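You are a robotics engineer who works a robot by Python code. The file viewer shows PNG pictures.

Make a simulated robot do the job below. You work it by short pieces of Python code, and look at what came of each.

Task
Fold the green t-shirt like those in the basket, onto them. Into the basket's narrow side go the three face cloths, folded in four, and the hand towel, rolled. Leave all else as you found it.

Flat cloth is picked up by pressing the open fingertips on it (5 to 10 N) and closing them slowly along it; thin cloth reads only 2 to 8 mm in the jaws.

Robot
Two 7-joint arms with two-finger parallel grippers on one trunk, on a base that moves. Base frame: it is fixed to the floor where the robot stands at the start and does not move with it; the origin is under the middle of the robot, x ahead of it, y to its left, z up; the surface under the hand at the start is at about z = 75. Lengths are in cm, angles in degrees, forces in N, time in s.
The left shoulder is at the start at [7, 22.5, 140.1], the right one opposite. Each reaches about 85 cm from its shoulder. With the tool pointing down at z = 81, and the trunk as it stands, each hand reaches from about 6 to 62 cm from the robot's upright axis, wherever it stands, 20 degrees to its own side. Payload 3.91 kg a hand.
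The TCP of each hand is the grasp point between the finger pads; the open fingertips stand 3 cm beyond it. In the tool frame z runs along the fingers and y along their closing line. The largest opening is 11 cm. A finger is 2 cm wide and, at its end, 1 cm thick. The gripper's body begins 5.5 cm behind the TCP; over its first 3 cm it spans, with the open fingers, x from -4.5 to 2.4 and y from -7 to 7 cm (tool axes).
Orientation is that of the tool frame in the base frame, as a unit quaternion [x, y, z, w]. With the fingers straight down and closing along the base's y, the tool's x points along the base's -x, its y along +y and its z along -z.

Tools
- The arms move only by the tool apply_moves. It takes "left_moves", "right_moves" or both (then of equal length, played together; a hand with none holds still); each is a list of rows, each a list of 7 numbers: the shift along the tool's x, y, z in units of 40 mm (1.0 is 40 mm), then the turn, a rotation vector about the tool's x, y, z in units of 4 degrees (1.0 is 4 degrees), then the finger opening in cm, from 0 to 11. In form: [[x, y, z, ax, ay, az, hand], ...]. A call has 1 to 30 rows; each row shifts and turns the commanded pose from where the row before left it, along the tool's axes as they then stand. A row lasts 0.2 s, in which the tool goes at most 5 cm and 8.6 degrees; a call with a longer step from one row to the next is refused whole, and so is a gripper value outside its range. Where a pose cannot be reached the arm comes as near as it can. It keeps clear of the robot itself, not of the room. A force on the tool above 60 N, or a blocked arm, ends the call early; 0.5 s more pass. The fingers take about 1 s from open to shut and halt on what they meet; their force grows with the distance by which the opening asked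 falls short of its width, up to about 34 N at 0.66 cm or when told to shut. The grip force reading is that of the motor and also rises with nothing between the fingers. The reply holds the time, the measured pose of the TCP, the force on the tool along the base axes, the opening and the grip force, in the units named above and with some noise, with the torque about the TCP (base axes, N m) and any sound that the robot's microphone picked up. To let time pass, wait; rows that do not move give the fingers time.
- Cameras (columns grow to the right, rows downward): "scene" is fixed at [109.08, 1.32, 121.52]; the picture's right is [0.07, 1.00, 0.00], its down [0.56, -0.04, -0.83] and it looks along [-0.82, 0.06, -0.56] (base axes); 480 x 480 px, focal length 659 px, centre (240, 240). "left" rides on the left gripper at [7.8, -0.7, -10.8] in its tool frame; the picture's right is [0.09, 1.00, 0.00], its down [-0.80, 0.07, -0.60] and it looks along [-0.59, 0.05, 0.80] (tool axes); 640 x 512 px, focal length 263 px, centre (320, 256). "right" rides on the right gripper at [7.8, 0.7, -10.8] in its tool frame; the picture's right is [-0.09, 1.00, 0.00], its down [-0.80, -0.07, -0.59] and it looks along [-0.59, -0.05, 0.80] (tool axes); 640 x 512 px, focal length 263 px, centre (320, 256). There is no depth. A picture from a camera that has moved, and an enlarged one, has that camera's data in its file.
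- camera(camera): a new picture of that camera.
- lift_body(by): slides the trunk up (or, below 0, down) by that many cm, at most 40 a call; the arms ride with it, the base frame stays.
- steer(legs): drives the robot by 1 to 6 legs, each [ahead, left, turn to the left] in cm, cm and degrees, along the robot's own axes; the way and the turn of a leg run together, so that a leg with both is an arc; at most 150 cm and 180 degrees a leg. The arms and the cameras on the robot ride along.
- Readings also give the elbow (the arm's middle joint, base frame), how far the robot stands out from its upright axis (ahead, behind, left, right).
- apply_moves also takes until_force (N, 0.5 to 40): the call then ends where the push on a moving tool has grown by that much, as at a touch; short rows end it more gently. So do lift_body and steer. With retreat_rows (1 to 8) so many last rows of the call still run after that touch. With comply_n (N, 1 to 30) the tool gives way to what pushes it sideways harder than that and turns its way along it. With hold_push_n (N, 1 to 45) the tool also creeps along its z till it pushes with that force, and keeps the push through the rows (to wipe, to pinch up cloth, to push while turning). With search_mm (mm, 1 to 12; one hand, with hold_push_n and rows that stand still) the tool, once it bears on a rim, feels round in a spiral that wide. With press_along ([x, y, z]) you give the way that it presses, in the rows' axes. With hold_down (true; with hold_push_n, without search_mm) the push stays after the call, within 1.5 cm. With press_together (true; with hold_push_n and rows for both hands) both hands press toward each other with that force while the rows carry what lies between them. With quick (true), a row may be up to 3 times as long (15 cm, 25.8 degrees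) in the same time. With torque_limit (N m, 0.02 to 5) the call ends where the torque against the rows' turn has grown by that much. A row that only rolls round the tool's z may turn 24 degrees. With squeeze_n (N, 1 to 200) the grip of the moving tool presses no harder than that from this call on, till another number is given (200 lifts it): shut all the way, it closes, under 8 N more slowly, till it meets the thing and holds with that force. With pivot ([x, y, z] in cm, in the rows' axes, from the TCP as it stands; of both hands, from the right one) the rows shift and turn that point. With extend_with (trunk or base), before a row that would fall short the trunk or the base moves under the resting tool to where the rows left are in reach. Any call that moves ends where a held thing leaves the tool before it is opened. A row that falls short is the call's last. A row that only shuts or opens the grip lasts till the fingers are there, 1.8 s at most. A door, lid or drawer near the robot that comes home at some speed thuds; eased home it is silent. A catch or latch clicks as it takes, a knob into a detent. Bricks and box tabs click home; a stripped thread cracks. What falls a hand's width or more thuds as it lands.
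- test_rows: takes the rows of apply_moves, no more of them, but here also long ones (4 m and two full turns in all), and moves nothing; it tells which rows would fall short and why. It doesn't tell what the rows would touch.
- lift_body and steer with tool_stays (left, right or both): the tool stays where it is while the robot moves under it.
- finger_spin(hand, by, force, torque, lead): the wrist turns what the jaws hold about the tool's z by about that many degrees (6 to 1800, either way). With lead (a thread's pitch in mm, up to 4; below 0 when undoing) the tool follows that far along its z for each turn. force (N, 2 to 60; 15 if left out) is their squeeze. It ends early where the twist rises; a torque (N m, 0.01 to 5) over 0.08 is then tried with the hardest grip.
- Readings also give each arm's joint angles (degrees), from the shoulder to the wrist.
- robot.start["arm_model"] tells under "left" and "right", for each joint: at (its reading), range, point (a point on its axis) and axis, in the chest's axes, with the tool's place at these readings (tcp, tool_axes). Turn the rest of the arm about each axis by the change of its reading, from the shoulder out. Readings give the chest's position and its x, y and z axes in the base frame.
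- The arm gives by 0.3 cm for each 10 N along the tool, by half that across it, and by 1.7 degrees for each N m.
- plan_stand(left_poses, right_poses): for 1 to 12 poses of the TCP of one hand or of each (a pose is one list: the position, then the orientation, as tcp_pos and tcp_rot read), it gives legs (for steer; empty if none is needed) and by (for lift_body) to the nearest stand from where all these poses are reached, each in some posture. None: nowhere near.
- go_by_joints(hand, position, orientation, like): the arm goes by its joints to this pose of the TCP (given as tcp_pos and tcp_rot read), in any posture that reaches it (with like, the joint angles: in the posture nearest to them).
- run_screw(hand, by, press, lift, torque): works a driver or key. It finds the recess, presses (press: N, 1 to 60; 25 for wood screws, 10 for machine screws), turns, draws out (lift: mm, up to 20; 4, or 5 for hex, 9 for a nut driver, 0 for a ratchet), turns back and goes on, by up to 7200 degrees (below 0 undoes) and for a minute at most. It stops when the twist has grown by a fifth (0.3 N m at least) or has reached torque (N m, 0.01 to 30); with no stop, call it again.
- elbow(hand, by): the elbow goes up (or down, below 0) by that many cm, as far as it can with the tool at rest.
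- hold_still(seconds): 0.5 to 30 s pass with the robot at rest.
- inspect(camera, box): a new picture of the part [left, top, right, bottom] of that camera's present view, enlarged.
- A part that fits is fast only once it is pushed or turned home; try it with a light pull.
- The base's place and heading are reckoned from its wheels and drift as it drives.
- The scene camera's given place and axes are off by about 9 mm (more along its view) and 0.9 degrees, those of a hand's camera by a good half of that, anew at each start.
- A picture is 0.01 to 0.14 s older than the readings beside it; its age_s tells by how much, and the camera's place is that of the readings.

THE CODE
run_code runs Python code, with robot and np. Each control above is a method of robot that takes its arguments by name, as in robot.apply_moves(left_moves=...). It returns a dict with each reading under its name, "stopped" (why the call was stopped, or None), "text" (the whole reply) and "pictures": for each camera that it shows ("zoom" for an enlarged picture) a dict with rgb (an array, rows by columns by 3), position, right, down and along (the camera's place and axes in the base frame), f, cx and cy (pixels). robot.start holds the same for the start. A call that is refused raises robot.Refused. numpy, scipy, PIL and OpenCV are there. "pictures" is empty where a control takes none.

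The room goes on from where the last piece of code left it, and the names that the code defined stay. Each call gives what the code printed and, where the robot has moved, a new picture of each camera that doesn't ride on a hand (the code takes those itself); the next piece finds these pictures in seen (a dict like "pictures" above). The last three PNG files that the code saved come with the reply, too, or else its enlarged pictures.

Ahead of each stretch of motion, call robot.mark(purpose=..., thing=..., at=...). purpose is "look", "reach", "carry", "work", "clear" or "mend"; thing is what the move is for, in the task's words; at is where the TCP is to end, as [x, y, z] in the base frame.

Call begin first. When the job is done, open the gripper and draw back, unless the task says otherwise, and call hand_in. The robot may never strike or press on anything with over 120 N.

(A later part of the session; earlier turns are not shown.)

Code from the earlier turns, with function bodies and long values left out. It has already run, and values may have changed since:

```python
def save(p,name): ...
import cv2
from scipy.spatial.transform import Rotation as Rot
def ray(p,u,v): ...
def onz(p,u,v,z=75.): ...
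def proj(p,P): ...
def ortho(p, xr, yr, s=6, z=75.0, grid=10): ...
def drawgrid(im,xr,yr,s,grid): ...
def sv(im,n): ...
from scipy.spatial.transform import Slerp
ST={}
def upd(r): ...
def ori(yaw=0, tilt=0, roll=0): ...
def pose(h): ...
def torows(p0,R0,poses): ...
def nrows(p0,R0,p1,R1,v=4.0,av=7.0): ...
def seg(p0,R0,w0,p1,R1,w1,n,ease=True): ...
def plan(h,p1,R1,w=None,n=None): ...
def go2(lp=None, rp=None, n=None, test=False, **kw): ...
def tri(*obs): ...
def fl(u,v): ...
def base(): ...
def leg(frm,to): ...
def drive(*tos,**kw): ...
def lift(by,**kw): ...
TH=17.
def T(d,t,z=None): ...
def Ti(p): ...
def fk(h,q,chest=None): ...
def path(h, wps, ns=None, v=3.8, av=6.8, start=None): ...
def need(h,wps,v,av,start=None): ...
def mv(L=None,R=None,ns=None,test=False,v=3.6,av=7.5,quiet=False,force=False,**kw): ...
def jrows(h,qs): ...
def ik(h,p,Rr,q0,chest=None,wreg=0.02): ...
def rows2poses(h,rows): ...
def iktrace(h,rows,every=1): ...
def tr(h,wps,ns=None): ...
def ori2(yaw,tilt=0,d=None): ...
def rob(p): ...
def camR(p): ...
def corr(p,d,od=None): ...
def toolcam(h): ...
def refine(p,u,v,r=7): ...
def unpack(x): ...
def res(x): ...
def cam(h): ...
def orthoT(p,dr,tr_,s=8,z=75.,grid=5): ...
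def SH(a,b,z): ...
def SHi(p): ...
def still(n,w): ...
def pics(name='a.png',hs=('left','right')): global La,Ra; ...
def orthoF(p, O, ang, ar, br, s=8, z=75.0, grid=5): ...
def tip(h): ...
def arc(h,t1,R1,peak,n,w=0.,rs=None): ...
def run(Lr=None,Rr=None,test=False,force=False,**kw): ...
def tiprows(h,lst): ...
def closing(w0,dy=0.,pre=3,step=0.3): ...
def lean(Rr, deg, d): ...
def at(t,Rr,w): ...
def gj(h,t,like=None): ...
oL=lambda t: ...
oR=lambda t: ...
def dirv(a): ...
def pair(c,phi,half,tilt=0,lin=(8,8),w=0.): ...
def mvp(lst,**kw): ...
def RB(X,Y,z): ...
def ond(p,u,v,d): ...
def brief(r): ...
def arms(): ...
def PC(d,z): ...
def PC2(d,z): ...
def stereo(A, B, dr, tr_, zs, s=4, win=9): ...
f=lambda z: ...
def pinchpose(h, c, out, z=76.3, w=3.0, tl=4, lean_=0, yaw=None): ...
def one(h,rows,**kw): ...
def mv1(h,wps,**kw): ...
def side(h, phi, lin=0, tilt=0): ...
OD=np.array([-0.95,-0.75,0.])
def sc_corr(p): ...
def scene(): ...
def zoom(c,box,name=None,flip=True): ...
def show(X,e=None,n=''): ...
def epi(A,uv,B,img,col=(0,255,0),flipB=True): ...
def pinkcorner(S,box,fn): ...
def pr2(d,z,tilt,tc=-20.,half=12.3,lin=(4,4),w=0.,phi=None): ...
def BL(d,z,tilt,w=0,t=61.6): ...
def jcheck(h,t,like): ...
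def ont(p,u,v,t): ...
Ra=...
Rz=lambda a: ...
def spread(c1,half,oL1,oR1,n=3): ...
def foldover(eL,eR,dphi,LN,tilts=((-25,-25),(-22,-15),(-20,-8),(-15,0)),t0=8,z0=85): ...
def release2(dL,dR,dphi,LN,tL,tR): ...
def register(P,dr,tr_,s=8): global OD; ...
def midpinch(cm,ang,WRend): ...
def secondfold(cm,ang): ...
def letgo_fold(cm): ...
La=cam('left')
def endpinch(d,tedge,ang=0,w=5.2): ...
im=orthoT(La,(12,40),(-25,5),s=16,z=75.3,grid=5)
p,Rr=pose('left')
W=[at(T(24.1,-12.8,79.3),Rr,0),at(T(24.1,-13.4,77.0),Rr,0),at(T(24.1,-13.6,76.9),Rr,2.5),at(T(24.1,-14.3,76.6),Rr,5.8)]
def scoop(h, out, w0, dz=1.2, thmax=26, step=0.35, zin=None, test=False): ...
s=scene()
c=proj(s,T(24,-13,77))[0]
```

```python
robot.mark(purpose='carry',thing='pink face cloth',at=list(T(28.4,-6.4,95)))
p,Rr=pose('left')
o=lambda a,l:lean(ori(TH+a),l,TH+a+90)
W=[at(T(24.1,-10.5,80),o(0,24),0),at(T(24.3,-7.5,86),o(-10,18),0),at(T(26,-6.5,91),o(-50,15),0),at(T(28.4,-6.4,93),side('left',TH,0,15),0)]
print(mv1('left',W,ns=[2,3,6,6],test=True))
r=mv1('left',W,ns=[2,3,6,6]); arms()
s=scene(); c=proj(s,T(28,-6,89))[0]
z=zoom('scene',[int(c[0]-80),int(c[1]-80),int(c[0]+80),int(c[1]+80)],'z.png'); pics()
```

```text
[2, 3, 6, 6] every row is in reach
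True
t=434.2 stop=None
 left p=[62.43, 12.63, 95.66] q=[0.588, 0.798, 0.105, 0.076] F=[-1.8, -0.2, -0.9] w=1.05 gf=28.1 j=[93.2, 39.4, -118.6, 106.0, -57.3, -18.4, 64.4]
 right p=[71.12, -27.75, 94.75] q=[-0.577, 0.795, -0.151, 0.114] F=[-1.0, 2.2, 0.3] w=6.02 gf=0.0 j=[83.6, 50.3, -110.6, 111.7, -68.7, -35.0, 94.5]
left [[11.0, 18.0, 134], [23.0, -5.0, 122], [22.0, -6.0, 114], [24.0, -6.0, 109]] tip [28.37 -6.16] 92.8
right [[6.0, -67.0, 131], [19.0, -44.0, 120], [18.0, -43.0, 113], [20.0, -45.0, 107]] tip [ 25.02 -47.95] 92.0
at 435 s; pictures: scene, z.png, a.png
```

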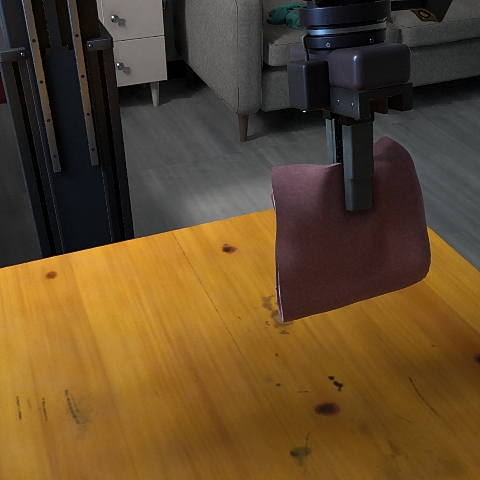

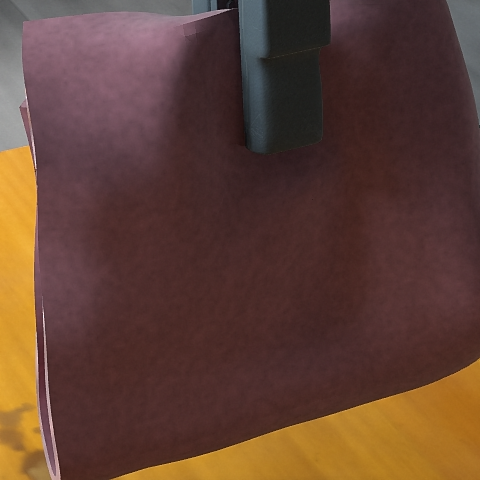

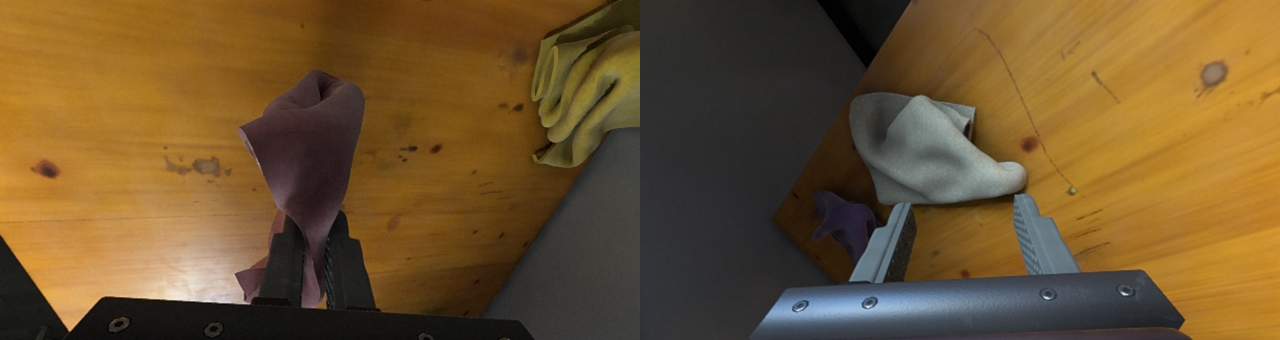

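```python
robot.mark(purpose='carry',thing='pink face cloth',at=list(T(59,60,95)))
r=drive([*T(-23,0),TH],[*T(-22,35),TH],[*T(11,44.5),TH]); print(Ti(base())); arms(); pics()
im=orthoT(La,(38,82),(42,80),s=12,z=69.5,grid=5); sv(im,'o.png')
```

```text
t=440.9 stop=None
 left p=[73.48, 86.77, 95.73] q=[0.587, 0.799, 0.105, 0.076] F=[0.0, 0.0, -0.3] w=1.05 gf=28.1 j=[93.2, 39.5, -118.6, 106.1, -57.3, -18.4, 64.4]
 right p=[82.36, 46.4, 94.82] q=[-0.578, 0.794, -0.151, 0.115] F=[-0.1, 3.2, 0.2] w=6.02 gf=0.2 j=[83.6, 50.4, -110.7, 111.8, -68.7, -35.1, 94.6]
 base [32.22, 57.23, 16.4] out [52.0, 26.0, 48.0, 52.0]
[11.74 45.31]
left [[43.0, 85.0, 134], [55.0, 62.0, 122], [55.0, 61.0, 114], [56.0, 61.0, 109]] tip [60.61 61.51] 92.8
right [[39.0, 1.0, 131], [52.0, 23.0, 120], [50.0, 24.0, 113], [52.0, 23.0, 107]] tip [57.46 19.67] 92.0
at 441 s; pictures: scene, a.png, o.png
```

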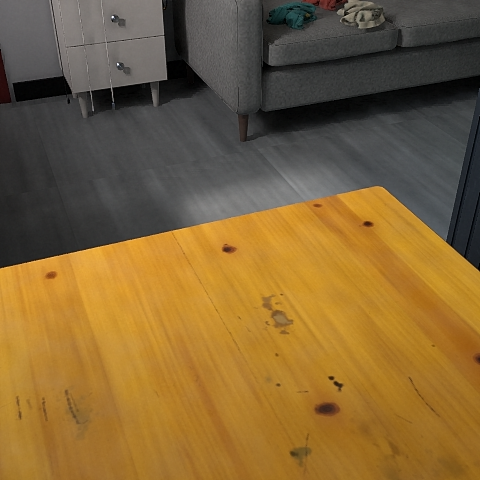

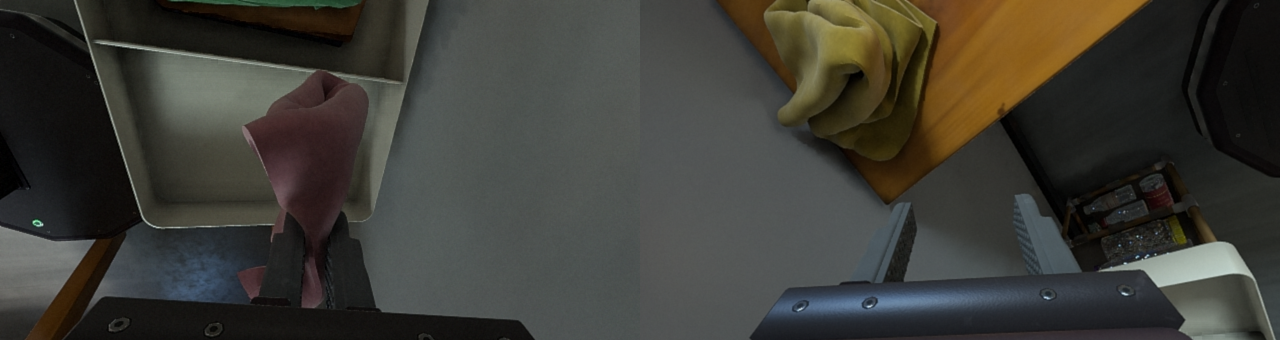

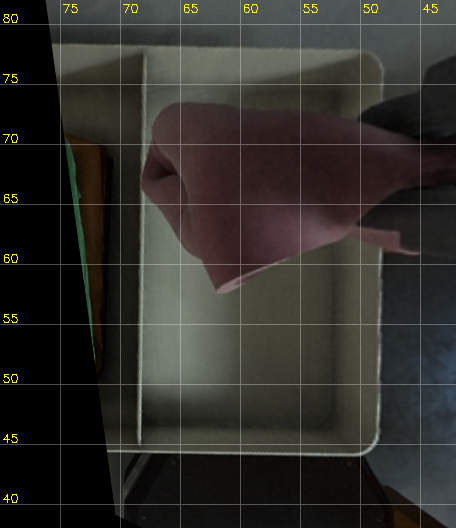

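```python
im=orthoT(La,(38,82),(42,80),s=12,z=62.7,grid=5); sv(np.clip(im*1.6,0,255).astype('u1'),'o.png')
tt=60.8
WP=[BL(69.5,80,15,0,tt),BL(71.3,73,15,0,tt),BL(70.5,71.6,18,0,tt),BL(68.1,70.3,25,0,tt),BL(65.8,68.0,33,0,tt),BL(64.7,66,38,0,tt),BL(64.3,64.7,40,0,tt)]
print(mv1('left',WP,test=True))
q=np.array(ST['left_joint angles'])
for w in WP:
    q,e,ea=ik('left',w[0],w[1],q); p,Rr,pts=fk('left',q); print(np.round(q),round(e,1),[[*Ti(x).round(0).tolist(),round(float(x[2]))] for x in pts[3:6]])
print(ST['chest position'])
```

```text
[5, 3, 1, 1, 2, 1, 1] every row is in reach
True
[  77.   21. -123.   67.  -41.   -9.   50.] 0.1 [[46.0, 77.0, 127], [63.0, 62.0, 109], [64.0, 61.0, 101]]
[  67.   11. -126.   44.  -35.   -1.   45.] 0.1 [[46.0, 71.0, 121], [64.0, 61.0, 102], [66.0, 61.0, 94]]
[  65.   12. -126.   46.  -30.   -6.   46.] 0.0 [[45.0, 72.0, 120], [62.0, 61.0, 100], [64.0, 61.0, 93]]
[  63.   16. -129.   56.  -21.  -18.   47.] 0.0 [[44.0, 74.0, 120], [57.0, 62.0, 97], [59.0, 61.0, 90]]
[  59.   17. -134.   59.   -9.  -29.   47.] 0.0 [[43.0, 75.0, 118], [52.0, 63.0, 93], [54.0, 61.0, 86]]
[  54.   15. -137.   55.   -1.  -33.   46.] 0.0 [[42.0, 74.0, 116], [50.0, 64.0, 90], [51.0, 61.0, 83]]
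[  51.   13. -138.   50.    2.  -34.   46.] 0.0 [[41.0, 73.0, 114], [48.0, 64.0, 88], [50.0, 61.0, 82]]
[32.58, 57.25, 133.96]
at 441 s; pictures: scene, o.png
```

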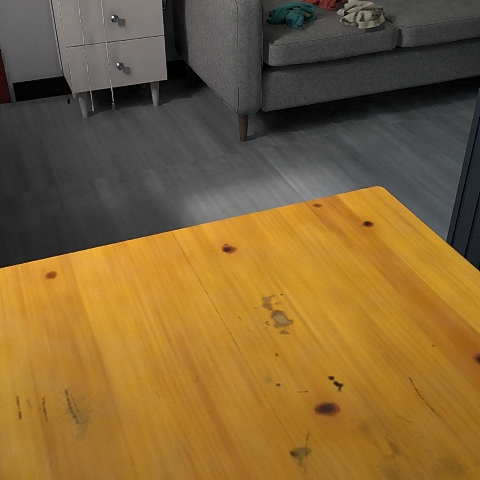

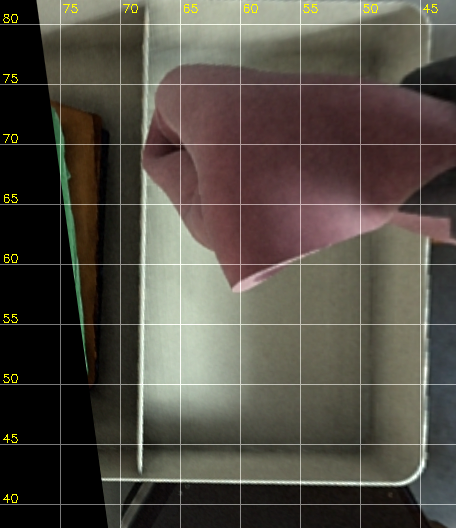

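```python
robot.mark(purpose='carry',thing='pink face cloth',at=list(T(62.4,tt,67)))
r=mv1('left',WP,ns=[5,3,1,2,2,2,2]); arms(); pics()
im=orthoT(La,(50,82),(45,75),s=14,z=63.5,grid=5); sv(np.clip(im*1.6,0,255).astype('u1'),'o.png')
```

```text
t=445.0 stop=None
 left p=[76.22, 86.81, 66.93] q=[0.559, 0.755, 0.275, 0.203] F=[1.1, 2.6, -0.1] w=1.04 gf=27.6 j=[46.0, 17.4, -125.3, 51.3, 6.1, -33.7, 30.5]
 right p=[82.52, 46.45, 94.72] q=[-0.578, 0.794, -0.151, 0.114] F=[0.6, 3.3, 1.9] w=6.02 gf=0.1 j=[83.6, 50.3, -110.6, 111.6, -68.7, -35.0, 94.5]
left [[39.0, 75.0, 113], [48.0, 64.0, 88], [50.0, 61.0, 82], [54.0, 61.0, 77]] tip [64.4  60.73] 64.6
right [[39.0, 1.0, 131], [52.0, 23.0, 120], [50.0, 24.0, 112], [52.0, 23.0, 107]] tip [57.62 19.67] 91.9
at 445 s; pictures: scene, a.png, o.png
```

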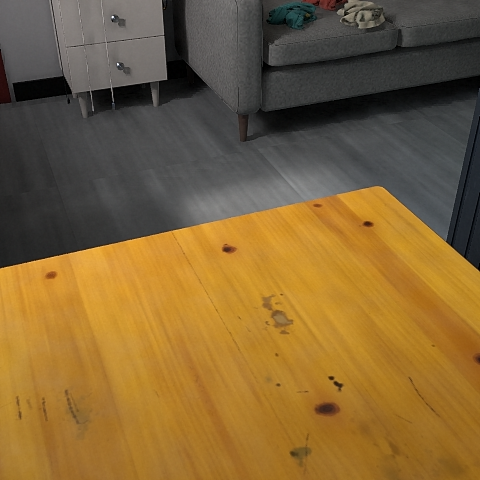

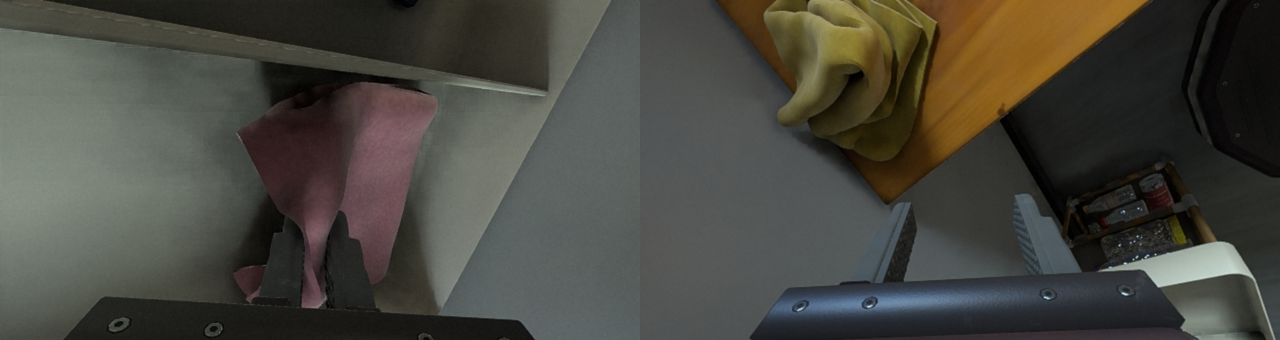

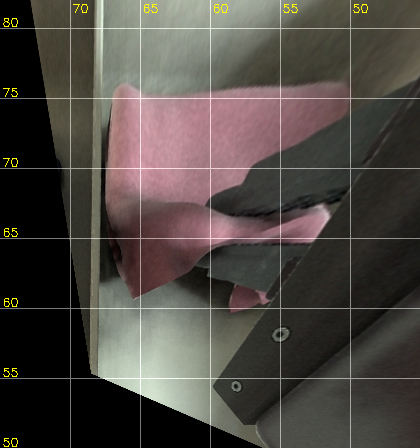

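```python
robot.mark(purpose='clear',thing='pink face cloth',at=list(T(57,tt,88)))
def letgo_basket(d,z,tt,w=4.0,end=None):
    W=[BL(d,z+.7,40,w,tt),BL(d-.4,z+.9,40,w,tt),BL(d-3.2,z+2.0,40,w,tt),BL(d-6,z+5.5,35,w,tt),BL(d-6,z+14,22,w+.5,tt),end or BL(59.5,91,15,5,tt)]
    return mv1('left',W,ns=[2,2,2,2,3,4])
r=letgo_basket(64.3,64.7,tt); arms(); pics()
im=orthoT(La,(42,82),(45,75),s=14,z=63.8,grid=5); sv(np.clip(im*1.6,0,255).astype('u1'),'o.png')
c=proj(La,T(67,60,64))[0]; z=zoom('left',[int(c[0]-90),int(c[1]-72),int(c[0]+90),int(c[1]+72)],'z.png')
```

```text
t=448.6 stop=None
 left p=[72.62, 85.89, 93.87] q=[0.589, 0.798, 0.103, 0.078] F=[-2.8, 0.3, -1.7] w=5.04 gf=0.1 j=[69.3, 44.1, -91.6, 104.4, -68.6, -30.9, 55.2]
 right p=[82.51, 46.5, 94.75] q=[-0.578, 0.794, -0.151, 0.114] F=[0.7, 2.5, 2.0] w=6.02 gf=0.1 j=[83.6, 50.3, -110.6, 111.6, -68.7, -35.0, 94.5]
left [[41.0, 87.0, 126], [55.0, 63.0, 119], [54.0, 61.0, 112], [55.0, 61.0, 107]] tip [59.53 60.9 ] 91.0
right [[39.0, 1.0, 131], [52.0, 24.0, 120], [50.0, 24.0, 113], [52.0, 23.0, 107]] tip [57.63 19.72] 92.0
at 449 s; pictures: scene, a.png, o.png, z.png
```

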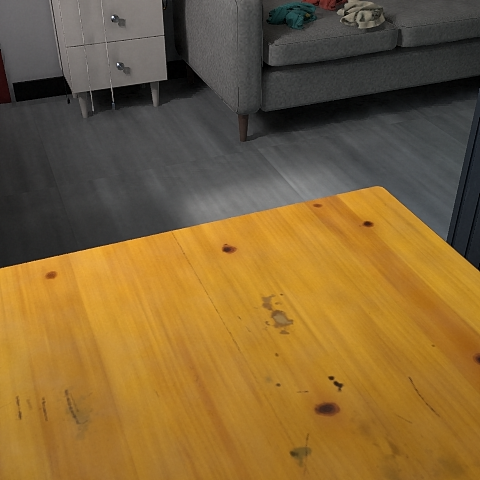

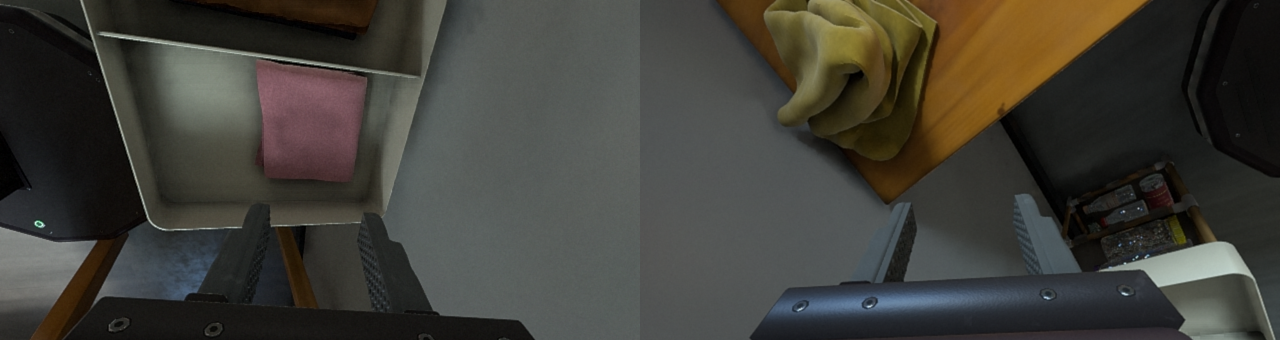

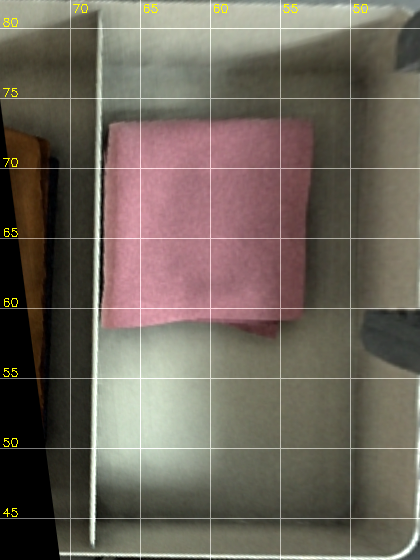

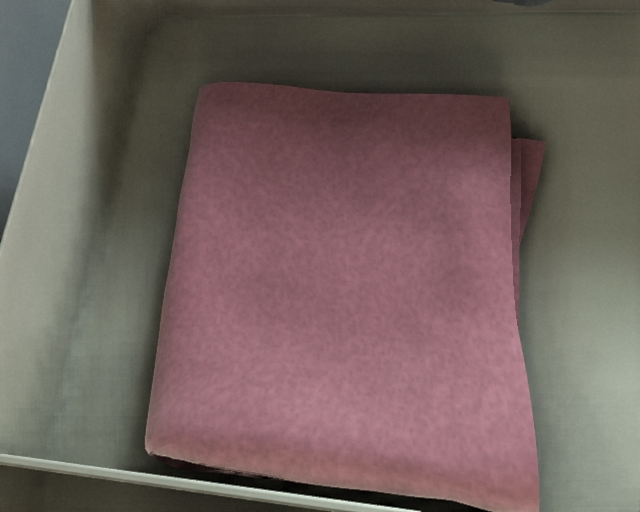

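```python
Ryel=cam('right'); Ryel_base=base().copy()
c=proj(Ryel,T(67,4,80))[0]; zy=zoom('right',[int(c[0]-120),max(0,int(c[1]-96)),int(c[0]+120),max(0,int(c[1]-96))+192],'y.png')
THING='grey face cloth'
robot.mark(purpose='reach',thing=THING,at=list(T(25,-48,95)))
r=drive([*T(-22,36),TH],[*T(-23,0),TH],[*T(-20,-22),TH]); print(Ti(base())); arms(); pics()
c=proj(Ra,T(36,-52,77))[0]; z=zoom('right',[int(c[0]-110),int(c[1]-88),int(c[0]+110),int(c[1]+88)],'z.png')
```

```text
t=454.8 stop=None
 left p=[61.73, 11.23, 93.92] q=[0.586, 0.8, 0.104, 0.077] F=[-1.9, 1.6, -2.4] w=5.04 gf=0.0 j=[69.3, 44.2, -91.6, 104.5, -68.6, -30.9, 55.2]
 right p=[71.92, -28.12, 94.69] q=[-0.581, 0.792, -0.15, 0.115] F=[1.4, 2.3, -0.8] w=6.02 gf=0.0 j=[83.6, 50.3, -110.7, 111.6, -68.6, -35.0, 94.4]
 base [21.26, -17.7, 17.2] out [51.0, 26.0, 48.0, 52.0]
[-20.64 -23.14]
left [[8.0, 19.0, 126], [23.0, -5.0, 119], [21.0, -7.0, 112], [23.0, -7.0, 107]] tip [27.29 -7.31] 91.0
right [[7.0, -68.0, 131], [20.0, -45.0, 120], [19.0, -44.0, 112], [20.0, -45.0, 107]] tip [ 25.69 -48.53] 91.9
at 455 s; pictures: scene, y.png, a.png, z.png
```

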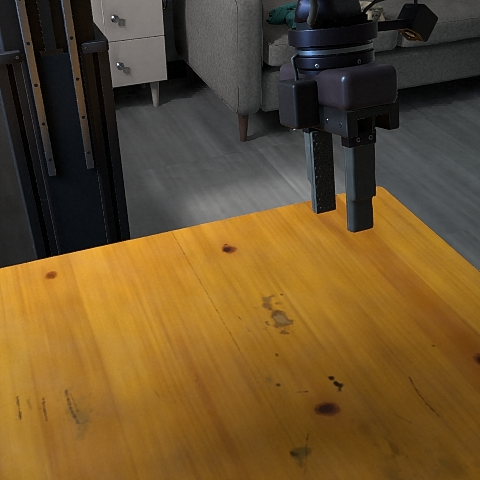

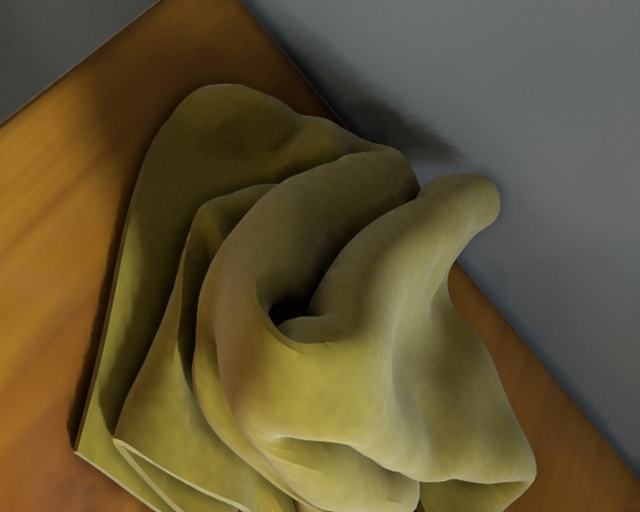

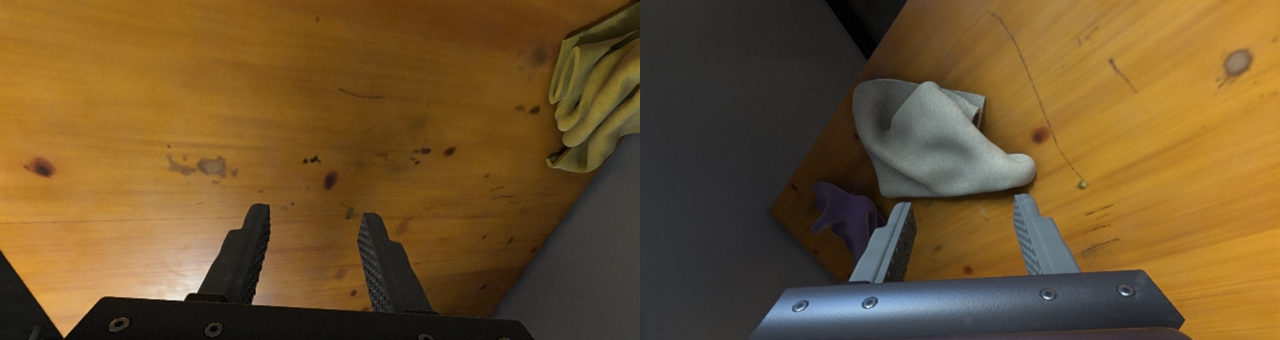

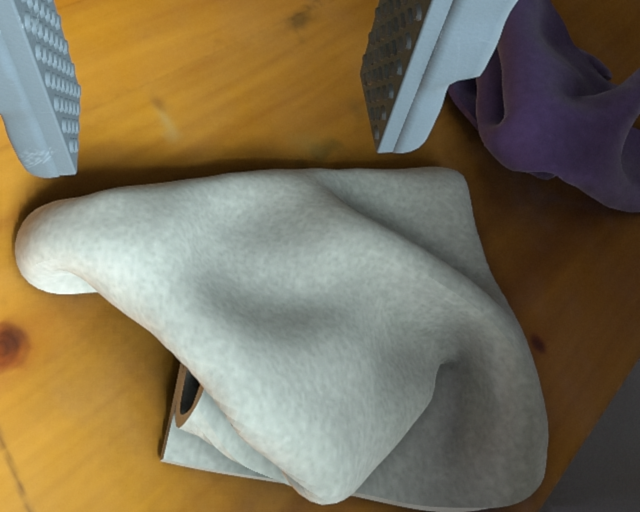

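```python
print(OD)
im=orthoT(Ra,(18,58),(-66,-34),s=16,z=75.3,grid=5); sv(im,'o.png')
s=scene(); p,Rr=pose('left')
pts=[tip('left')+Rr.apply([x,y,0]) for x in(-.7,.7) for y in(-3.2,-2.52,2.52,3.2)]
c=proj(s,tip('left'))[0]; z=zoom('scene',[int(c[0]-50),int(c[1]-50),int(c[0]+50),int(c[1]+50)])
im=z['rgb'].copy()
for q in pts: cv2.circle(im,tuple(int(v) for v in proj(z,q)[0]),2,(255,0,0),-1)
sv(im,'z.png')
c=proj(Ra,T(28,-52,75.5))[0]; zz=zoom('right',[int(c[0]-55),int(c[1]-44),int(c[0]+55),int(c[1]+44)],'c.png')
show(onz(zz,*fl(0,0),75.3))
```

```text
[-0.95 -0.75  0.  ]
 d,t,z= [ 25.4 -45.   75.3] None
at 455 s; pictures: o.png, z.png, c.png
```

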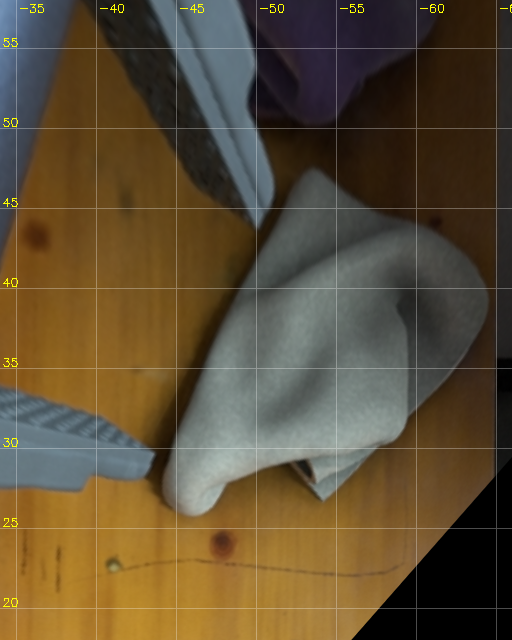

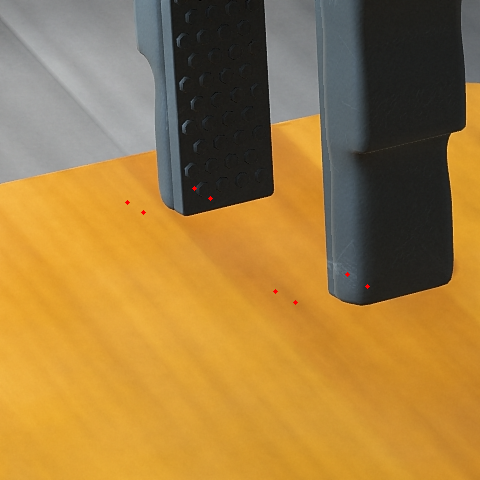

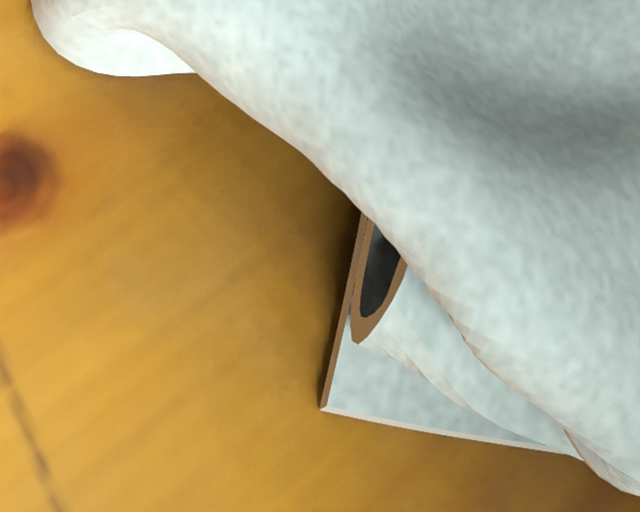

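```python
def recal_scene(obs):
    # obs: list of (3D point, zoom pic, u, v): shift OD so that they fit
    from scipy.optimize import least_squares
    def f(x):
        return np.concatenate([proj(zp,np.array(P)-[x[0],x[1],0])[0]-[u,v] for P,zp,u,v in obs])
    x=least_squares(f,[0,0]).x; print('shift',x.round(2),'res',f(x).round(1)); OD[0]+=x[0]; OD[1]+=x[1]
p,Rr=pose('left'); print(Rr.apply([0,1,0]),Rr.apply([1,0,0]))
recal_scene([(tip('left')+Rr.apply([0,-2.52,0]),z,228,206),(tip('left')+Rr.apply([0,3.2,0]),z,403,295)]); print(OD)
R0g=Ra
robot.mark(purpose='reach',thing=THING,at=list(T(27.5,-46.8,80)))
W=[at(T(26.8,-47,85),ori(TH-5,6),6.5)]
print(mv1('right',W,test=True)); r=mv1('right',W); arms(); pics(hs=('right',))
im=orthoT(Ra,(18,48),(-62,-34),s=16,z=78,grid=5); im0=orthoT(R0g,(18,48),(-62,-34),s=16,z=78,grid=5); sv(np.hstack([im0,im]),'o.png')
```

```text
[0.92 0.29 0.26] [-0.3   0.95 -0.  ]
shift [-0.1  -1.08] res [ 8.   0.1 -7.3  0.5]
[-1.05 -1.83  0.  ]
[9] every row is in reach
True
t=457.0 stop=None
 left p=[61.68, 11.35, 93.92] q=[0.585, 0.8, 0.104, 0.078] F=[-2.4, 0.2, 0.1] w=5.04 gf=0.1 j=[69.3, 44.2, -91.6, 104.6, -68.7, -30.9, 55.3]
 right p=[73.22, -26.67, 88.0] q=[-0.102, 0.994, 0.005, 0.05] F=[2.6, 0.2, 2.6] w=6.31 gf=0.1 j=[69.6, 48.6, -99.4, 93.2, -61.4, -19.1, 136.7]
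left [[8.0, 19.0, 126], [23.0, -5.0, 119], [21.0, -7.0, 112], [23.0, -7.0, 107]] tip [27.28 -7.18] 91.0
right [[7.0, -67.0, 126], [25.0, -49.0, 114], [24.0, -47.0, 107], [25.0, -47.0, 102]] tip [ 26.72 -46.94] 85.0
at 457 s; pictures: scene, a.png, o.png
```

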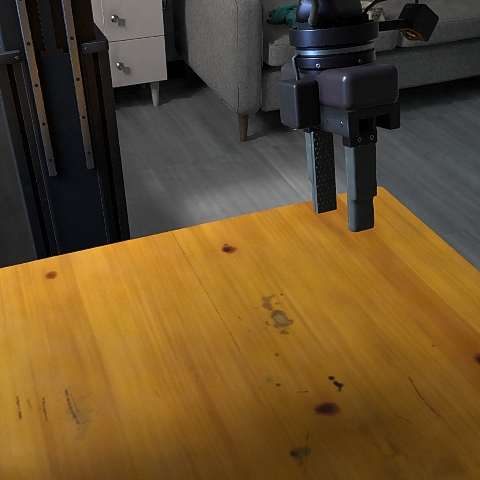

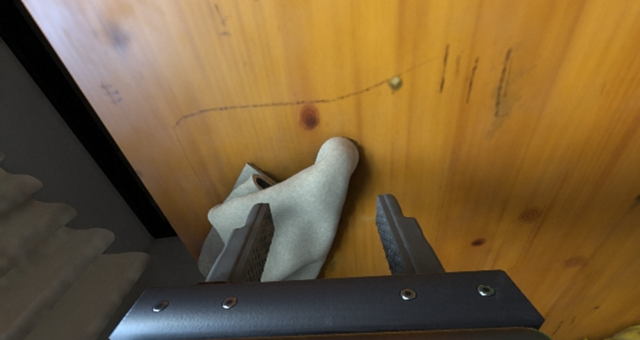

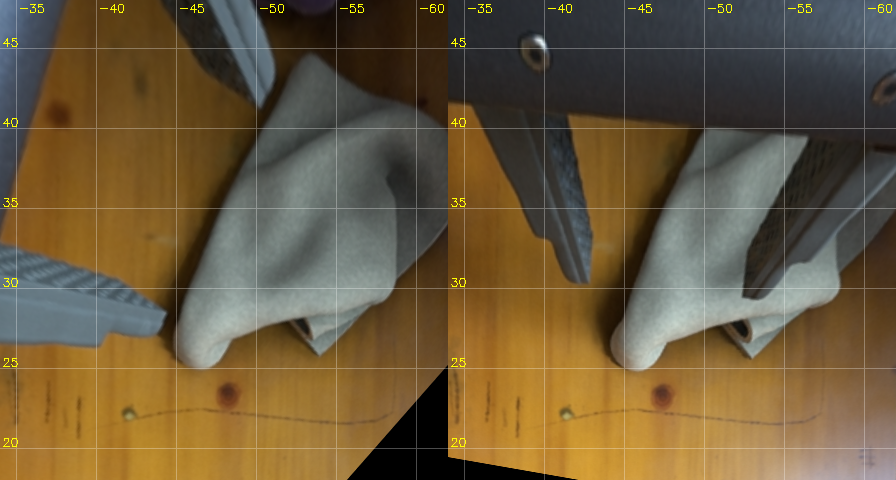

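```python
mv1('right',[at(T(27.3,-45.8,79),ori(TH-10,2),5.5),at(T(27.4,-45.8,75.6),ori(TH-10,0),5.5)],ns=[2,2])
r=one('right',still(1,0.),squeeze_n=30)
robot.mark(purpose='carry',thing=THING,at=list(T(22,-23,110)))
WR=[at(T(27.5,-45,84),ori(TH,3),0),at(T(27,-41,97),ori(TH+30,12),0),at(T(22,-24,108),side('right',TH-20,15,25),0)]
WL=[at(T(26,-6,91.3),side('left',TH,10,14),5),at(T(23,-3,92),side('left',TH,30,10),4),at(T(20,0,92),side('left',TH,55,5),3)]
print(mv(WL,WR,test=True))
```

```text
t=458.2 stop=None
 left p=[61.65, 11.38, 93.92] q=[0.585, 0.8, 0.104, 0.078] F=[-1.5, -0.2, 0.2] w=5.04 gf=0.0 j=[69.3, 44.2, -91.6, 104.6, -68.6, -30.9, 55.2]
 right p=[73.95, -25.25, 78.69] q=[-0.064, 0.998, -0.001, 0.0] F=[2.6, -0.3, 4.3] w=5.54 gf=0.0 j=[61.6, 34.9, -101.5, 69.4, -55.5, -12.3, 133.0]
t=459.9 stop=None
 left p=[61.64, 11.37, 93.92] q=[0.585, 0.8, 0.104, 0.078] F=[-1.3, -0.2, 0.2] w=5.04 gf=0.0 j=[69.3, 44.2, -91.6, 104.6, -68.6, -30.9, 55.2]
 right p=[73.95, -25.2, 78.68] q=[-0.062, 0.998, -0.001, 0.003] F=[2.4, 0.0, 3.9] w=0.77 gf=27.2 j=[61.5, 34.9, -101.4, 69.5, -55.4, -12.7, 133.2]
[3, 5, 7] every row is in reach
True
at 460 s; pictures: scene
```

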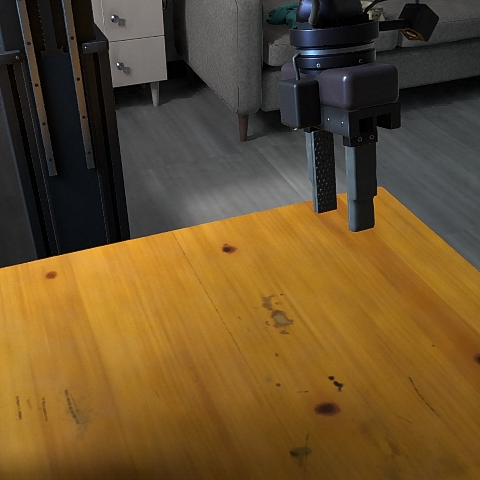

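```python
r=mv(WL,WR,ns=[3,6,8]); arms()
import time
robot.hold_still(seconds=1.5)
s=scene(); pics(hs=('left',))
c=proj(s,T(22,-24,95))[0]; z=zoom('scene',[int(c[0]-140),0,int(c[0]+140),280],'z.png')
```

```text
t=466.9 stop=None
 left p=[52.57, 18.45, 93.63] q=[0.544, 0.7, -0.244, 0.392] F=[-0.2, 2.0, -2.4] w=2.94 gf=0.0 j=[52.3, 74.5, -88.8, 94.6, -34.4, 39.4, 18.8]
 right p=[61.02, -6.99, 110.56] q=[0.689, -0.681, 0.066, -0.238] F=[2.1, 0.7, -1.7] w=0.67 gf=28.4 j=[112.7, 18.7, -108.5, 126.8, -70.5, -18.0, 123.3]
left [[-6.0, 28.0, 128], [17.0, 20.0, 112], [19.0, 18.0, 105], [19.0, 13.0, 102]] tip [20.01 -0.18] 91.9
right [[14.0, -53.0, 145], [10.0, -27.0, 135], [11.0, -27.0, 127], [14.0, -26.0, 123]] tip [ 21.91 -24.21] 107.9
Traceback (most recent call last):
  File "code152", line 5, in <module>
    c=proj(s,T(22,-24,95))[0]; z=zoom('scene',[int(c[0]-140),0,int(c[0]+140),280],'z.png')
                                 ~~~~^^^^^^^^^^^^^^^^^^^^^^^^^^^^^^^^^^^^^^^^^^^^^^^^^^^^^
  File "code77", line 10, in zoom
    z=_zoom(c,box,name,flip); return sc_corr(z) if c=='scene' else corr(z,DC[c])
  File "code7", line 3, in zoom
    z=robot.inspect(camera=c,box=[int(b) for b in box])['pictures']['zoom']
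      ~~~~~~~~~~~~~^^^^^^^^^^^^^^^^^^^^^^^^^^^^^^^^^^^^
Refused: -7 is not a number from 0 to 480
at 470 s; pictures: scene, a.png
```

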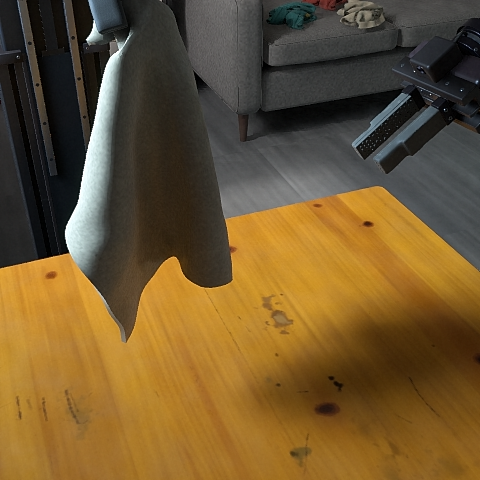

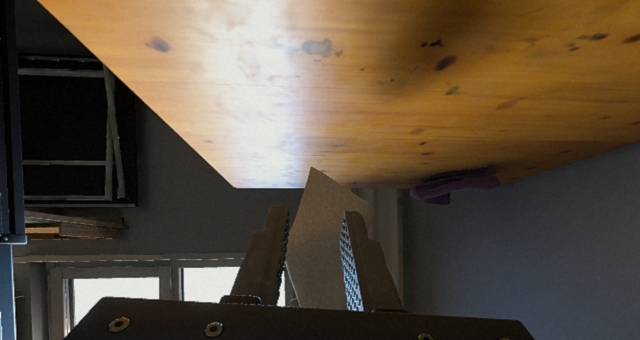

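```python
def br(im,k=1.8): return np.clip(255*(im/255.)**(1/k),0,255).astype('u1')
def sbox(c,h,W=480,H=480,asp=1.):
    w=int(h*asp); x=int(np.clip(c[0]-w,0,W-2*w)); y=int(np.clip(c[1]-h,0,H-2*h)); return [x,y,x+2*w,y+2*h]
def hbox(c,h): return sbox(c,h,640,512,1.25)
S=zoom('scene',[0,0,360,360]); sv(br(S['rgb'],1.4),'z.png')
Lz=zoom('left',[220,150,420,310]); sv(br(Lz['rgb'][::-1,::-1]),'l.png')
Ra=cam('right'); sv(br(Ra['rgb'],1.4),'r.png')
```

```text
at 471 s; pictures: z.png, l.png, r.png
```

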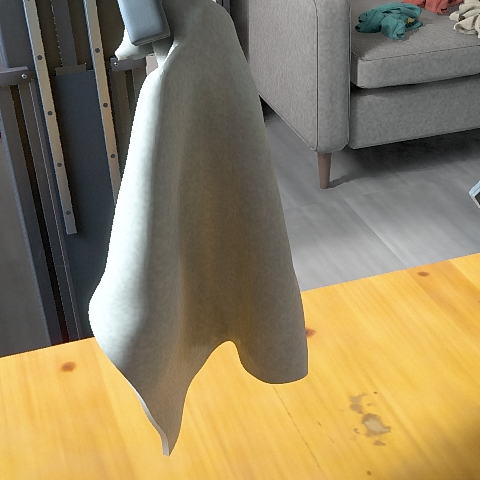

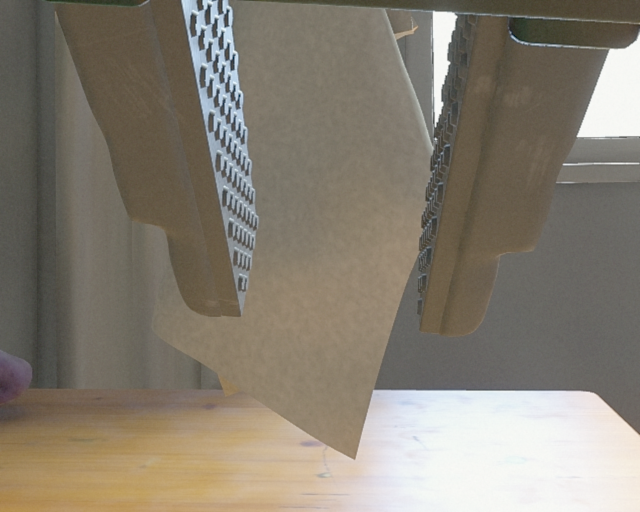

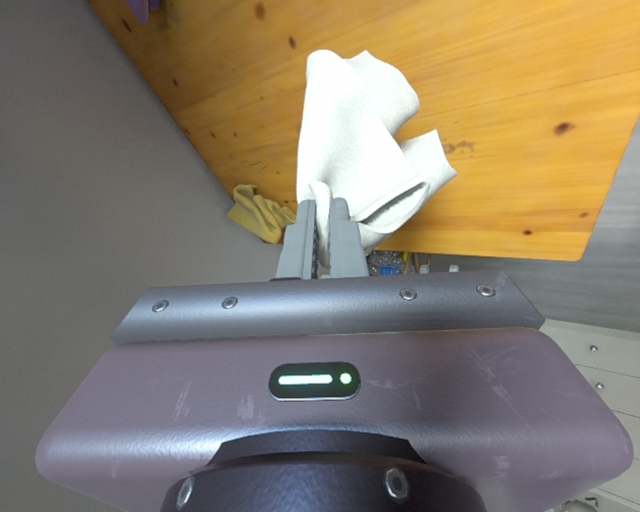

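```python
Rz=zoom('right',[280,35,480,195]); im=Rz['rgb'][::-1,::-1].copy()
for uv,col in((fl(355,459),(255,0,0)),(fl(225,396),(0,160,0)),(fl(153,325),(0,0,255)),(fl(417,28),(255,0,255))): epi(Lz,uv,Rz,im,col)
sv(im,'r.png')
show(*tri((Lz,*fl(225,396)),(S,168,456)),n='B')
show(*tri((Lz,*fl(225,396)),(S,168,456),(Ra,365,50)),n='B3')
show(*tri((Lz,*fl(355,459)),(Ra,436,130)),n='A')
show(*tri((Lz,*fl(355,459)),(Ra,457,175)),n='A?')
```

```text
B d,t,z= [ 26.8 -26.9  83.2] [5.5, 4.2]
B3 d,t,z= [ 26.8 -27.2  83.1] [5.0, 6.4, 3.0]
A d,t,z= [ 20.1 -16.9  83.5] [3.6, 1.2]
A? d,t,z= [ 18.9 -11.2  85.1] [31.2, 8.2]
at 471 s; pictures: r.png
```

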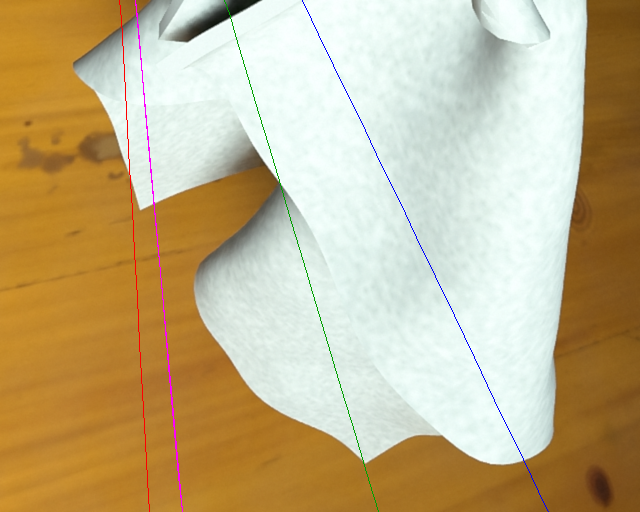

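```python
robot.mark(purpose='work',thing=THING,at=list(T(43,-23,81)))
o=lambda l,tl:side('right',TH-54,l,tl)
WR=[at(T(16,-23,103.5),lean(ori(TH+36),20,TH+40),0),at(T(16,-23,99.7),lean(ori(TH+36),18,TH+40),0),at(T(21,-23,96.5),lean(ori(TH+36),14,TH+40),0),at(T(28,-23,92),lean(ori(TH+36),8,TH+40),0),at(T(36,-23,86),ori(TH+36),0),at(T(41.5,-23,80.5),ori(TH+36,-5),0),at(T(43.5,-23,78),ori(TH+36,-8),0)]
pL,RL=pose('left'); eL=at(T(19,-3,89),side('left',TH,15,8),3)
sl=Slerp([0,1],Rot.concatenate([RL,eL[1]]))
WL=[(pL+(eL[0]-pL)*s,sl(s),3) for s in(.1,.2,.35,.55,.75,.92,1)]
print(mv(WL,WR,test=True,ns=[6,3,3,3,3,3,2]))
r=mv(WL,WR,ns=[6,3,3,3,3,3,2]); arms(); pics()
s=scene(); im=orthoT(s,(5,45),(-42,-2),s=14,z=75.3,grid=5); im2=orthoT(La,(5,45),(-42,-2),s=14,z=75.3,grid=5); sv(np.hstack([im,im2]),'o.png')
```

```text
[6, 3, 3, 3, 3, 3, 2] right hand would fall short: row 19, 20, 21, 22, 23 (row 19: the arm would meet the robot's body; short by 0.5 cm and 0.0 degrees; the last pose is in reach with the trunk moved by -20.0 cm; with extend_with the robot looks for a place from which the rows are in reach)
False
[6, 3, 3, 3, 3, 3, 2] right hand would fall short: row 19, 20, 21, 22, 23 (row 19: the arm would meet the robot's body; short by 0.5 cm and 0.0 degrees; the last pose is in reach with the trunk moved by -20.0 cm; with extend_with the robot looks for a place from which the rows are in reach)
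Traceback (most recent call last):
  File "code155", line 8, in <module>
    r=mv(WL,WR,ns=[6,3,3,3,3,3,2]); arms(); pics()
  File "code11", line 40, in mv
    if not test: raise Exception('not in reach')
                 ^^^^^^^^^^^^^^^^^^^^^^^^^^^^^^^
Exception: not in reach
at 471 s; pictures: scene
```

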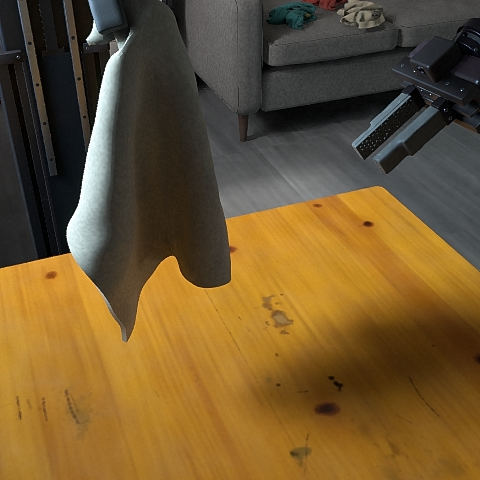

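```python
WR=[at(T(14,-24,103.5),lean(ori(TH+36),20,TH+40),0),at(T(14,-24,99.7),lean(ori(TH+36),18,TH+40),0),at(T(19,-24,96.5),lean(ori(TH+36),16,TH+40),0),at(T(26,-24.5,92),lean(ori(TH+36),14,TH+40),0),at(T(33.5,-25,86),lean(ori(TH+36),16,TH+30),0),at(T(39,-25,80.5),lean(ori(TH+36),20,TH+25),0),at(T(41,-25,78),lean(ori(TH+36),22,TH+25),0)]
ok=mv(WL,WR,test=True,ns=[6,3,3,3,3,3,2])
if ok:
    r=mv(WL,WR,ns=[6,3,3,3,3,3,2]); arms(); pics()
    s=scene(); im=orthoT(s,(5,45),(-42,-2),s=14,z=75.3,grid=5); im2=orthoT(La,(5,45),(-42,-2),s=14,z=75.3,grid=5); sv(np.hstack([im,im2]),'o.png')
```

```text
[6, 3, 3, 3, 3, 3, 2] every row is in reach
t=476.1 stop=None
 left p=[52.73, 13.86, 91.9] q=[0.595, 0.79, -0.023, 0.15] F=[-2.7, 1.3, -0.8] w=2.94 gf=0.0 j=[59.3, 67.0, -89.2, 115.5, -52.0, -16.0, 37.5]
 right p=[80.12, -2.2, 80.92] q=[-0.436, 0.879, 0.052, 0.185] F=[-1.1, 0.7, 0.6] w=0.64 gf=27.4 j=[70.7, 3.9, -122.1, 48.9, -32.4, -5.0, 106.8]
left [[-2.0, 26.0, 127], [16.0, 6.0, 117], [16.0, 3.0, 110], [17.0, 1.0, 105]] tip [19.09 -2.96] 89.0
right [[15.0, -46.0, 123], [31.0, -30.0, 106], [33.0, -29.0, 99], [35.0, -28.0, 94]] tip [ 41.2  -25.05] 78.1
at 476 s; pictures: scene, a.png, o.png
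```

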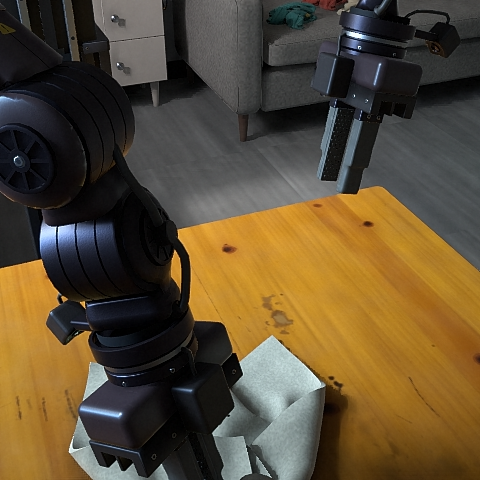

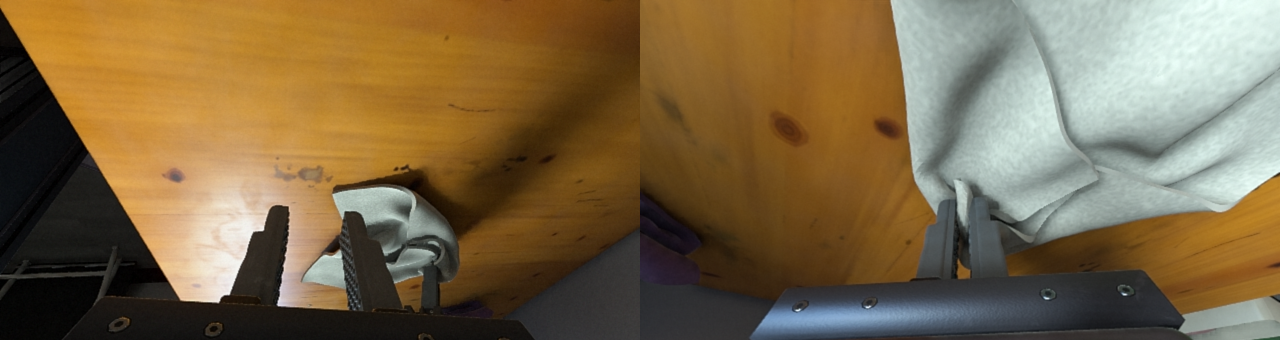

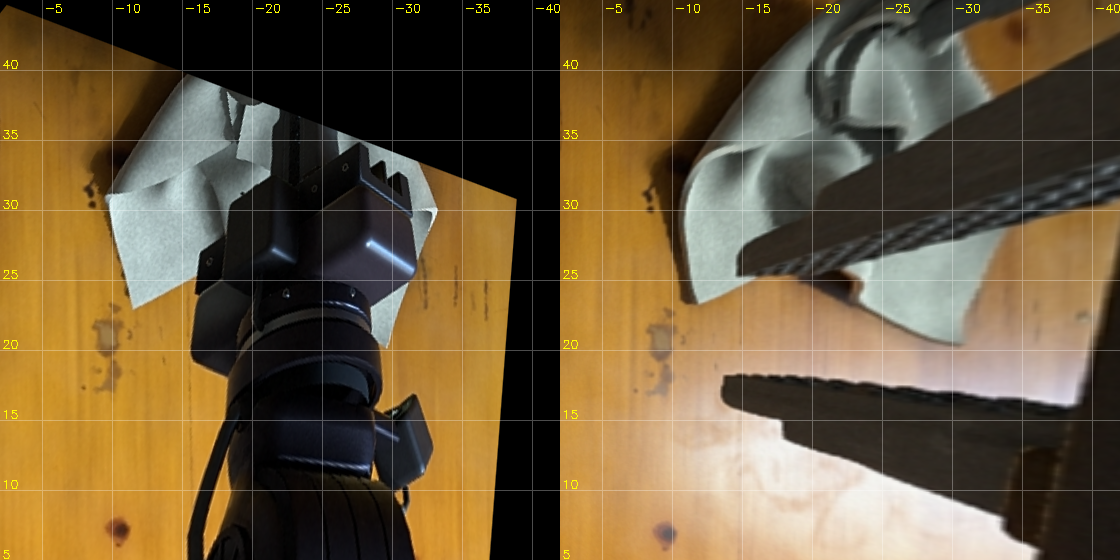

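```python
robot.mark(purpose='reach',thing=THING,at=list(T(22,-29.5,79)))
p,Rr=pose('right'); tp=tip('right')
WR=[at(tp+[0,0,.3],Rr,3.5),at(tp-Rr.apply([0,0,5]),Rr,4),at(T(32,-28,87),side('right',TH-28,8,12),4),at(T(22,-29.5,82),side('right',TH,5,4),4)]
pL,RL=pose('left'); eL=at(T(24.3,-12,82),side('left',TH,5,4),4)
sl=Slerp([0,1],Rot.concatenate([RL,eL[1]]))
WL=[(pL+(eL[0]-pL)*s,sl(s),4) for s in(.08,.25,.6,1)]
r=mv(WL,WR,ns=[3,2,4,4]); arms(); pics()
im=orthoT(La,(14,36),(-24,-2),s=24,z=75.3,grid=2); im2=orthoT(Ra,(14,36),(-40,-18),s=24,z=75.3,grid=2); sv(np.hstack([im,im2]),'o.png')
```

```text
t=479.9 stop=None
 left p=[60.65, 6.4, 84.97] q=[0.596, 0.801, 0.003, 0.053] F=[-1.7, -0.5, -1.0] w=4.05 gf=0.0 j=[60.7, 34.1, -93.3, 88.9, -62.0, -23.6, 47.9]
 right p=[63.79, -11.6, 84.97] q=[0.803, -0.593, -0.015, -0.055] F=[1.6, 1.8, 0.7] w=4.05 gf=0.0 j=[81.5, 20.7, -124.3, 93.2, -46.7, -12.4, 70.4]
left [[9.0, 15.0, 121], [24.0, -8.0, 111], [22.0, -10.0, 104], [23.0, -11.0, 99]] tip [ 24.27 -11.86] 82.0
right [[15.0, -55.0, 129], [21.0, -33.0, 111], [20.0, -32.0, 104], [21.0, -31.0, 99]] tip [ 22.02 -29.48] 82.0
at 480 s; pictures: scene, a.png, o.png
```

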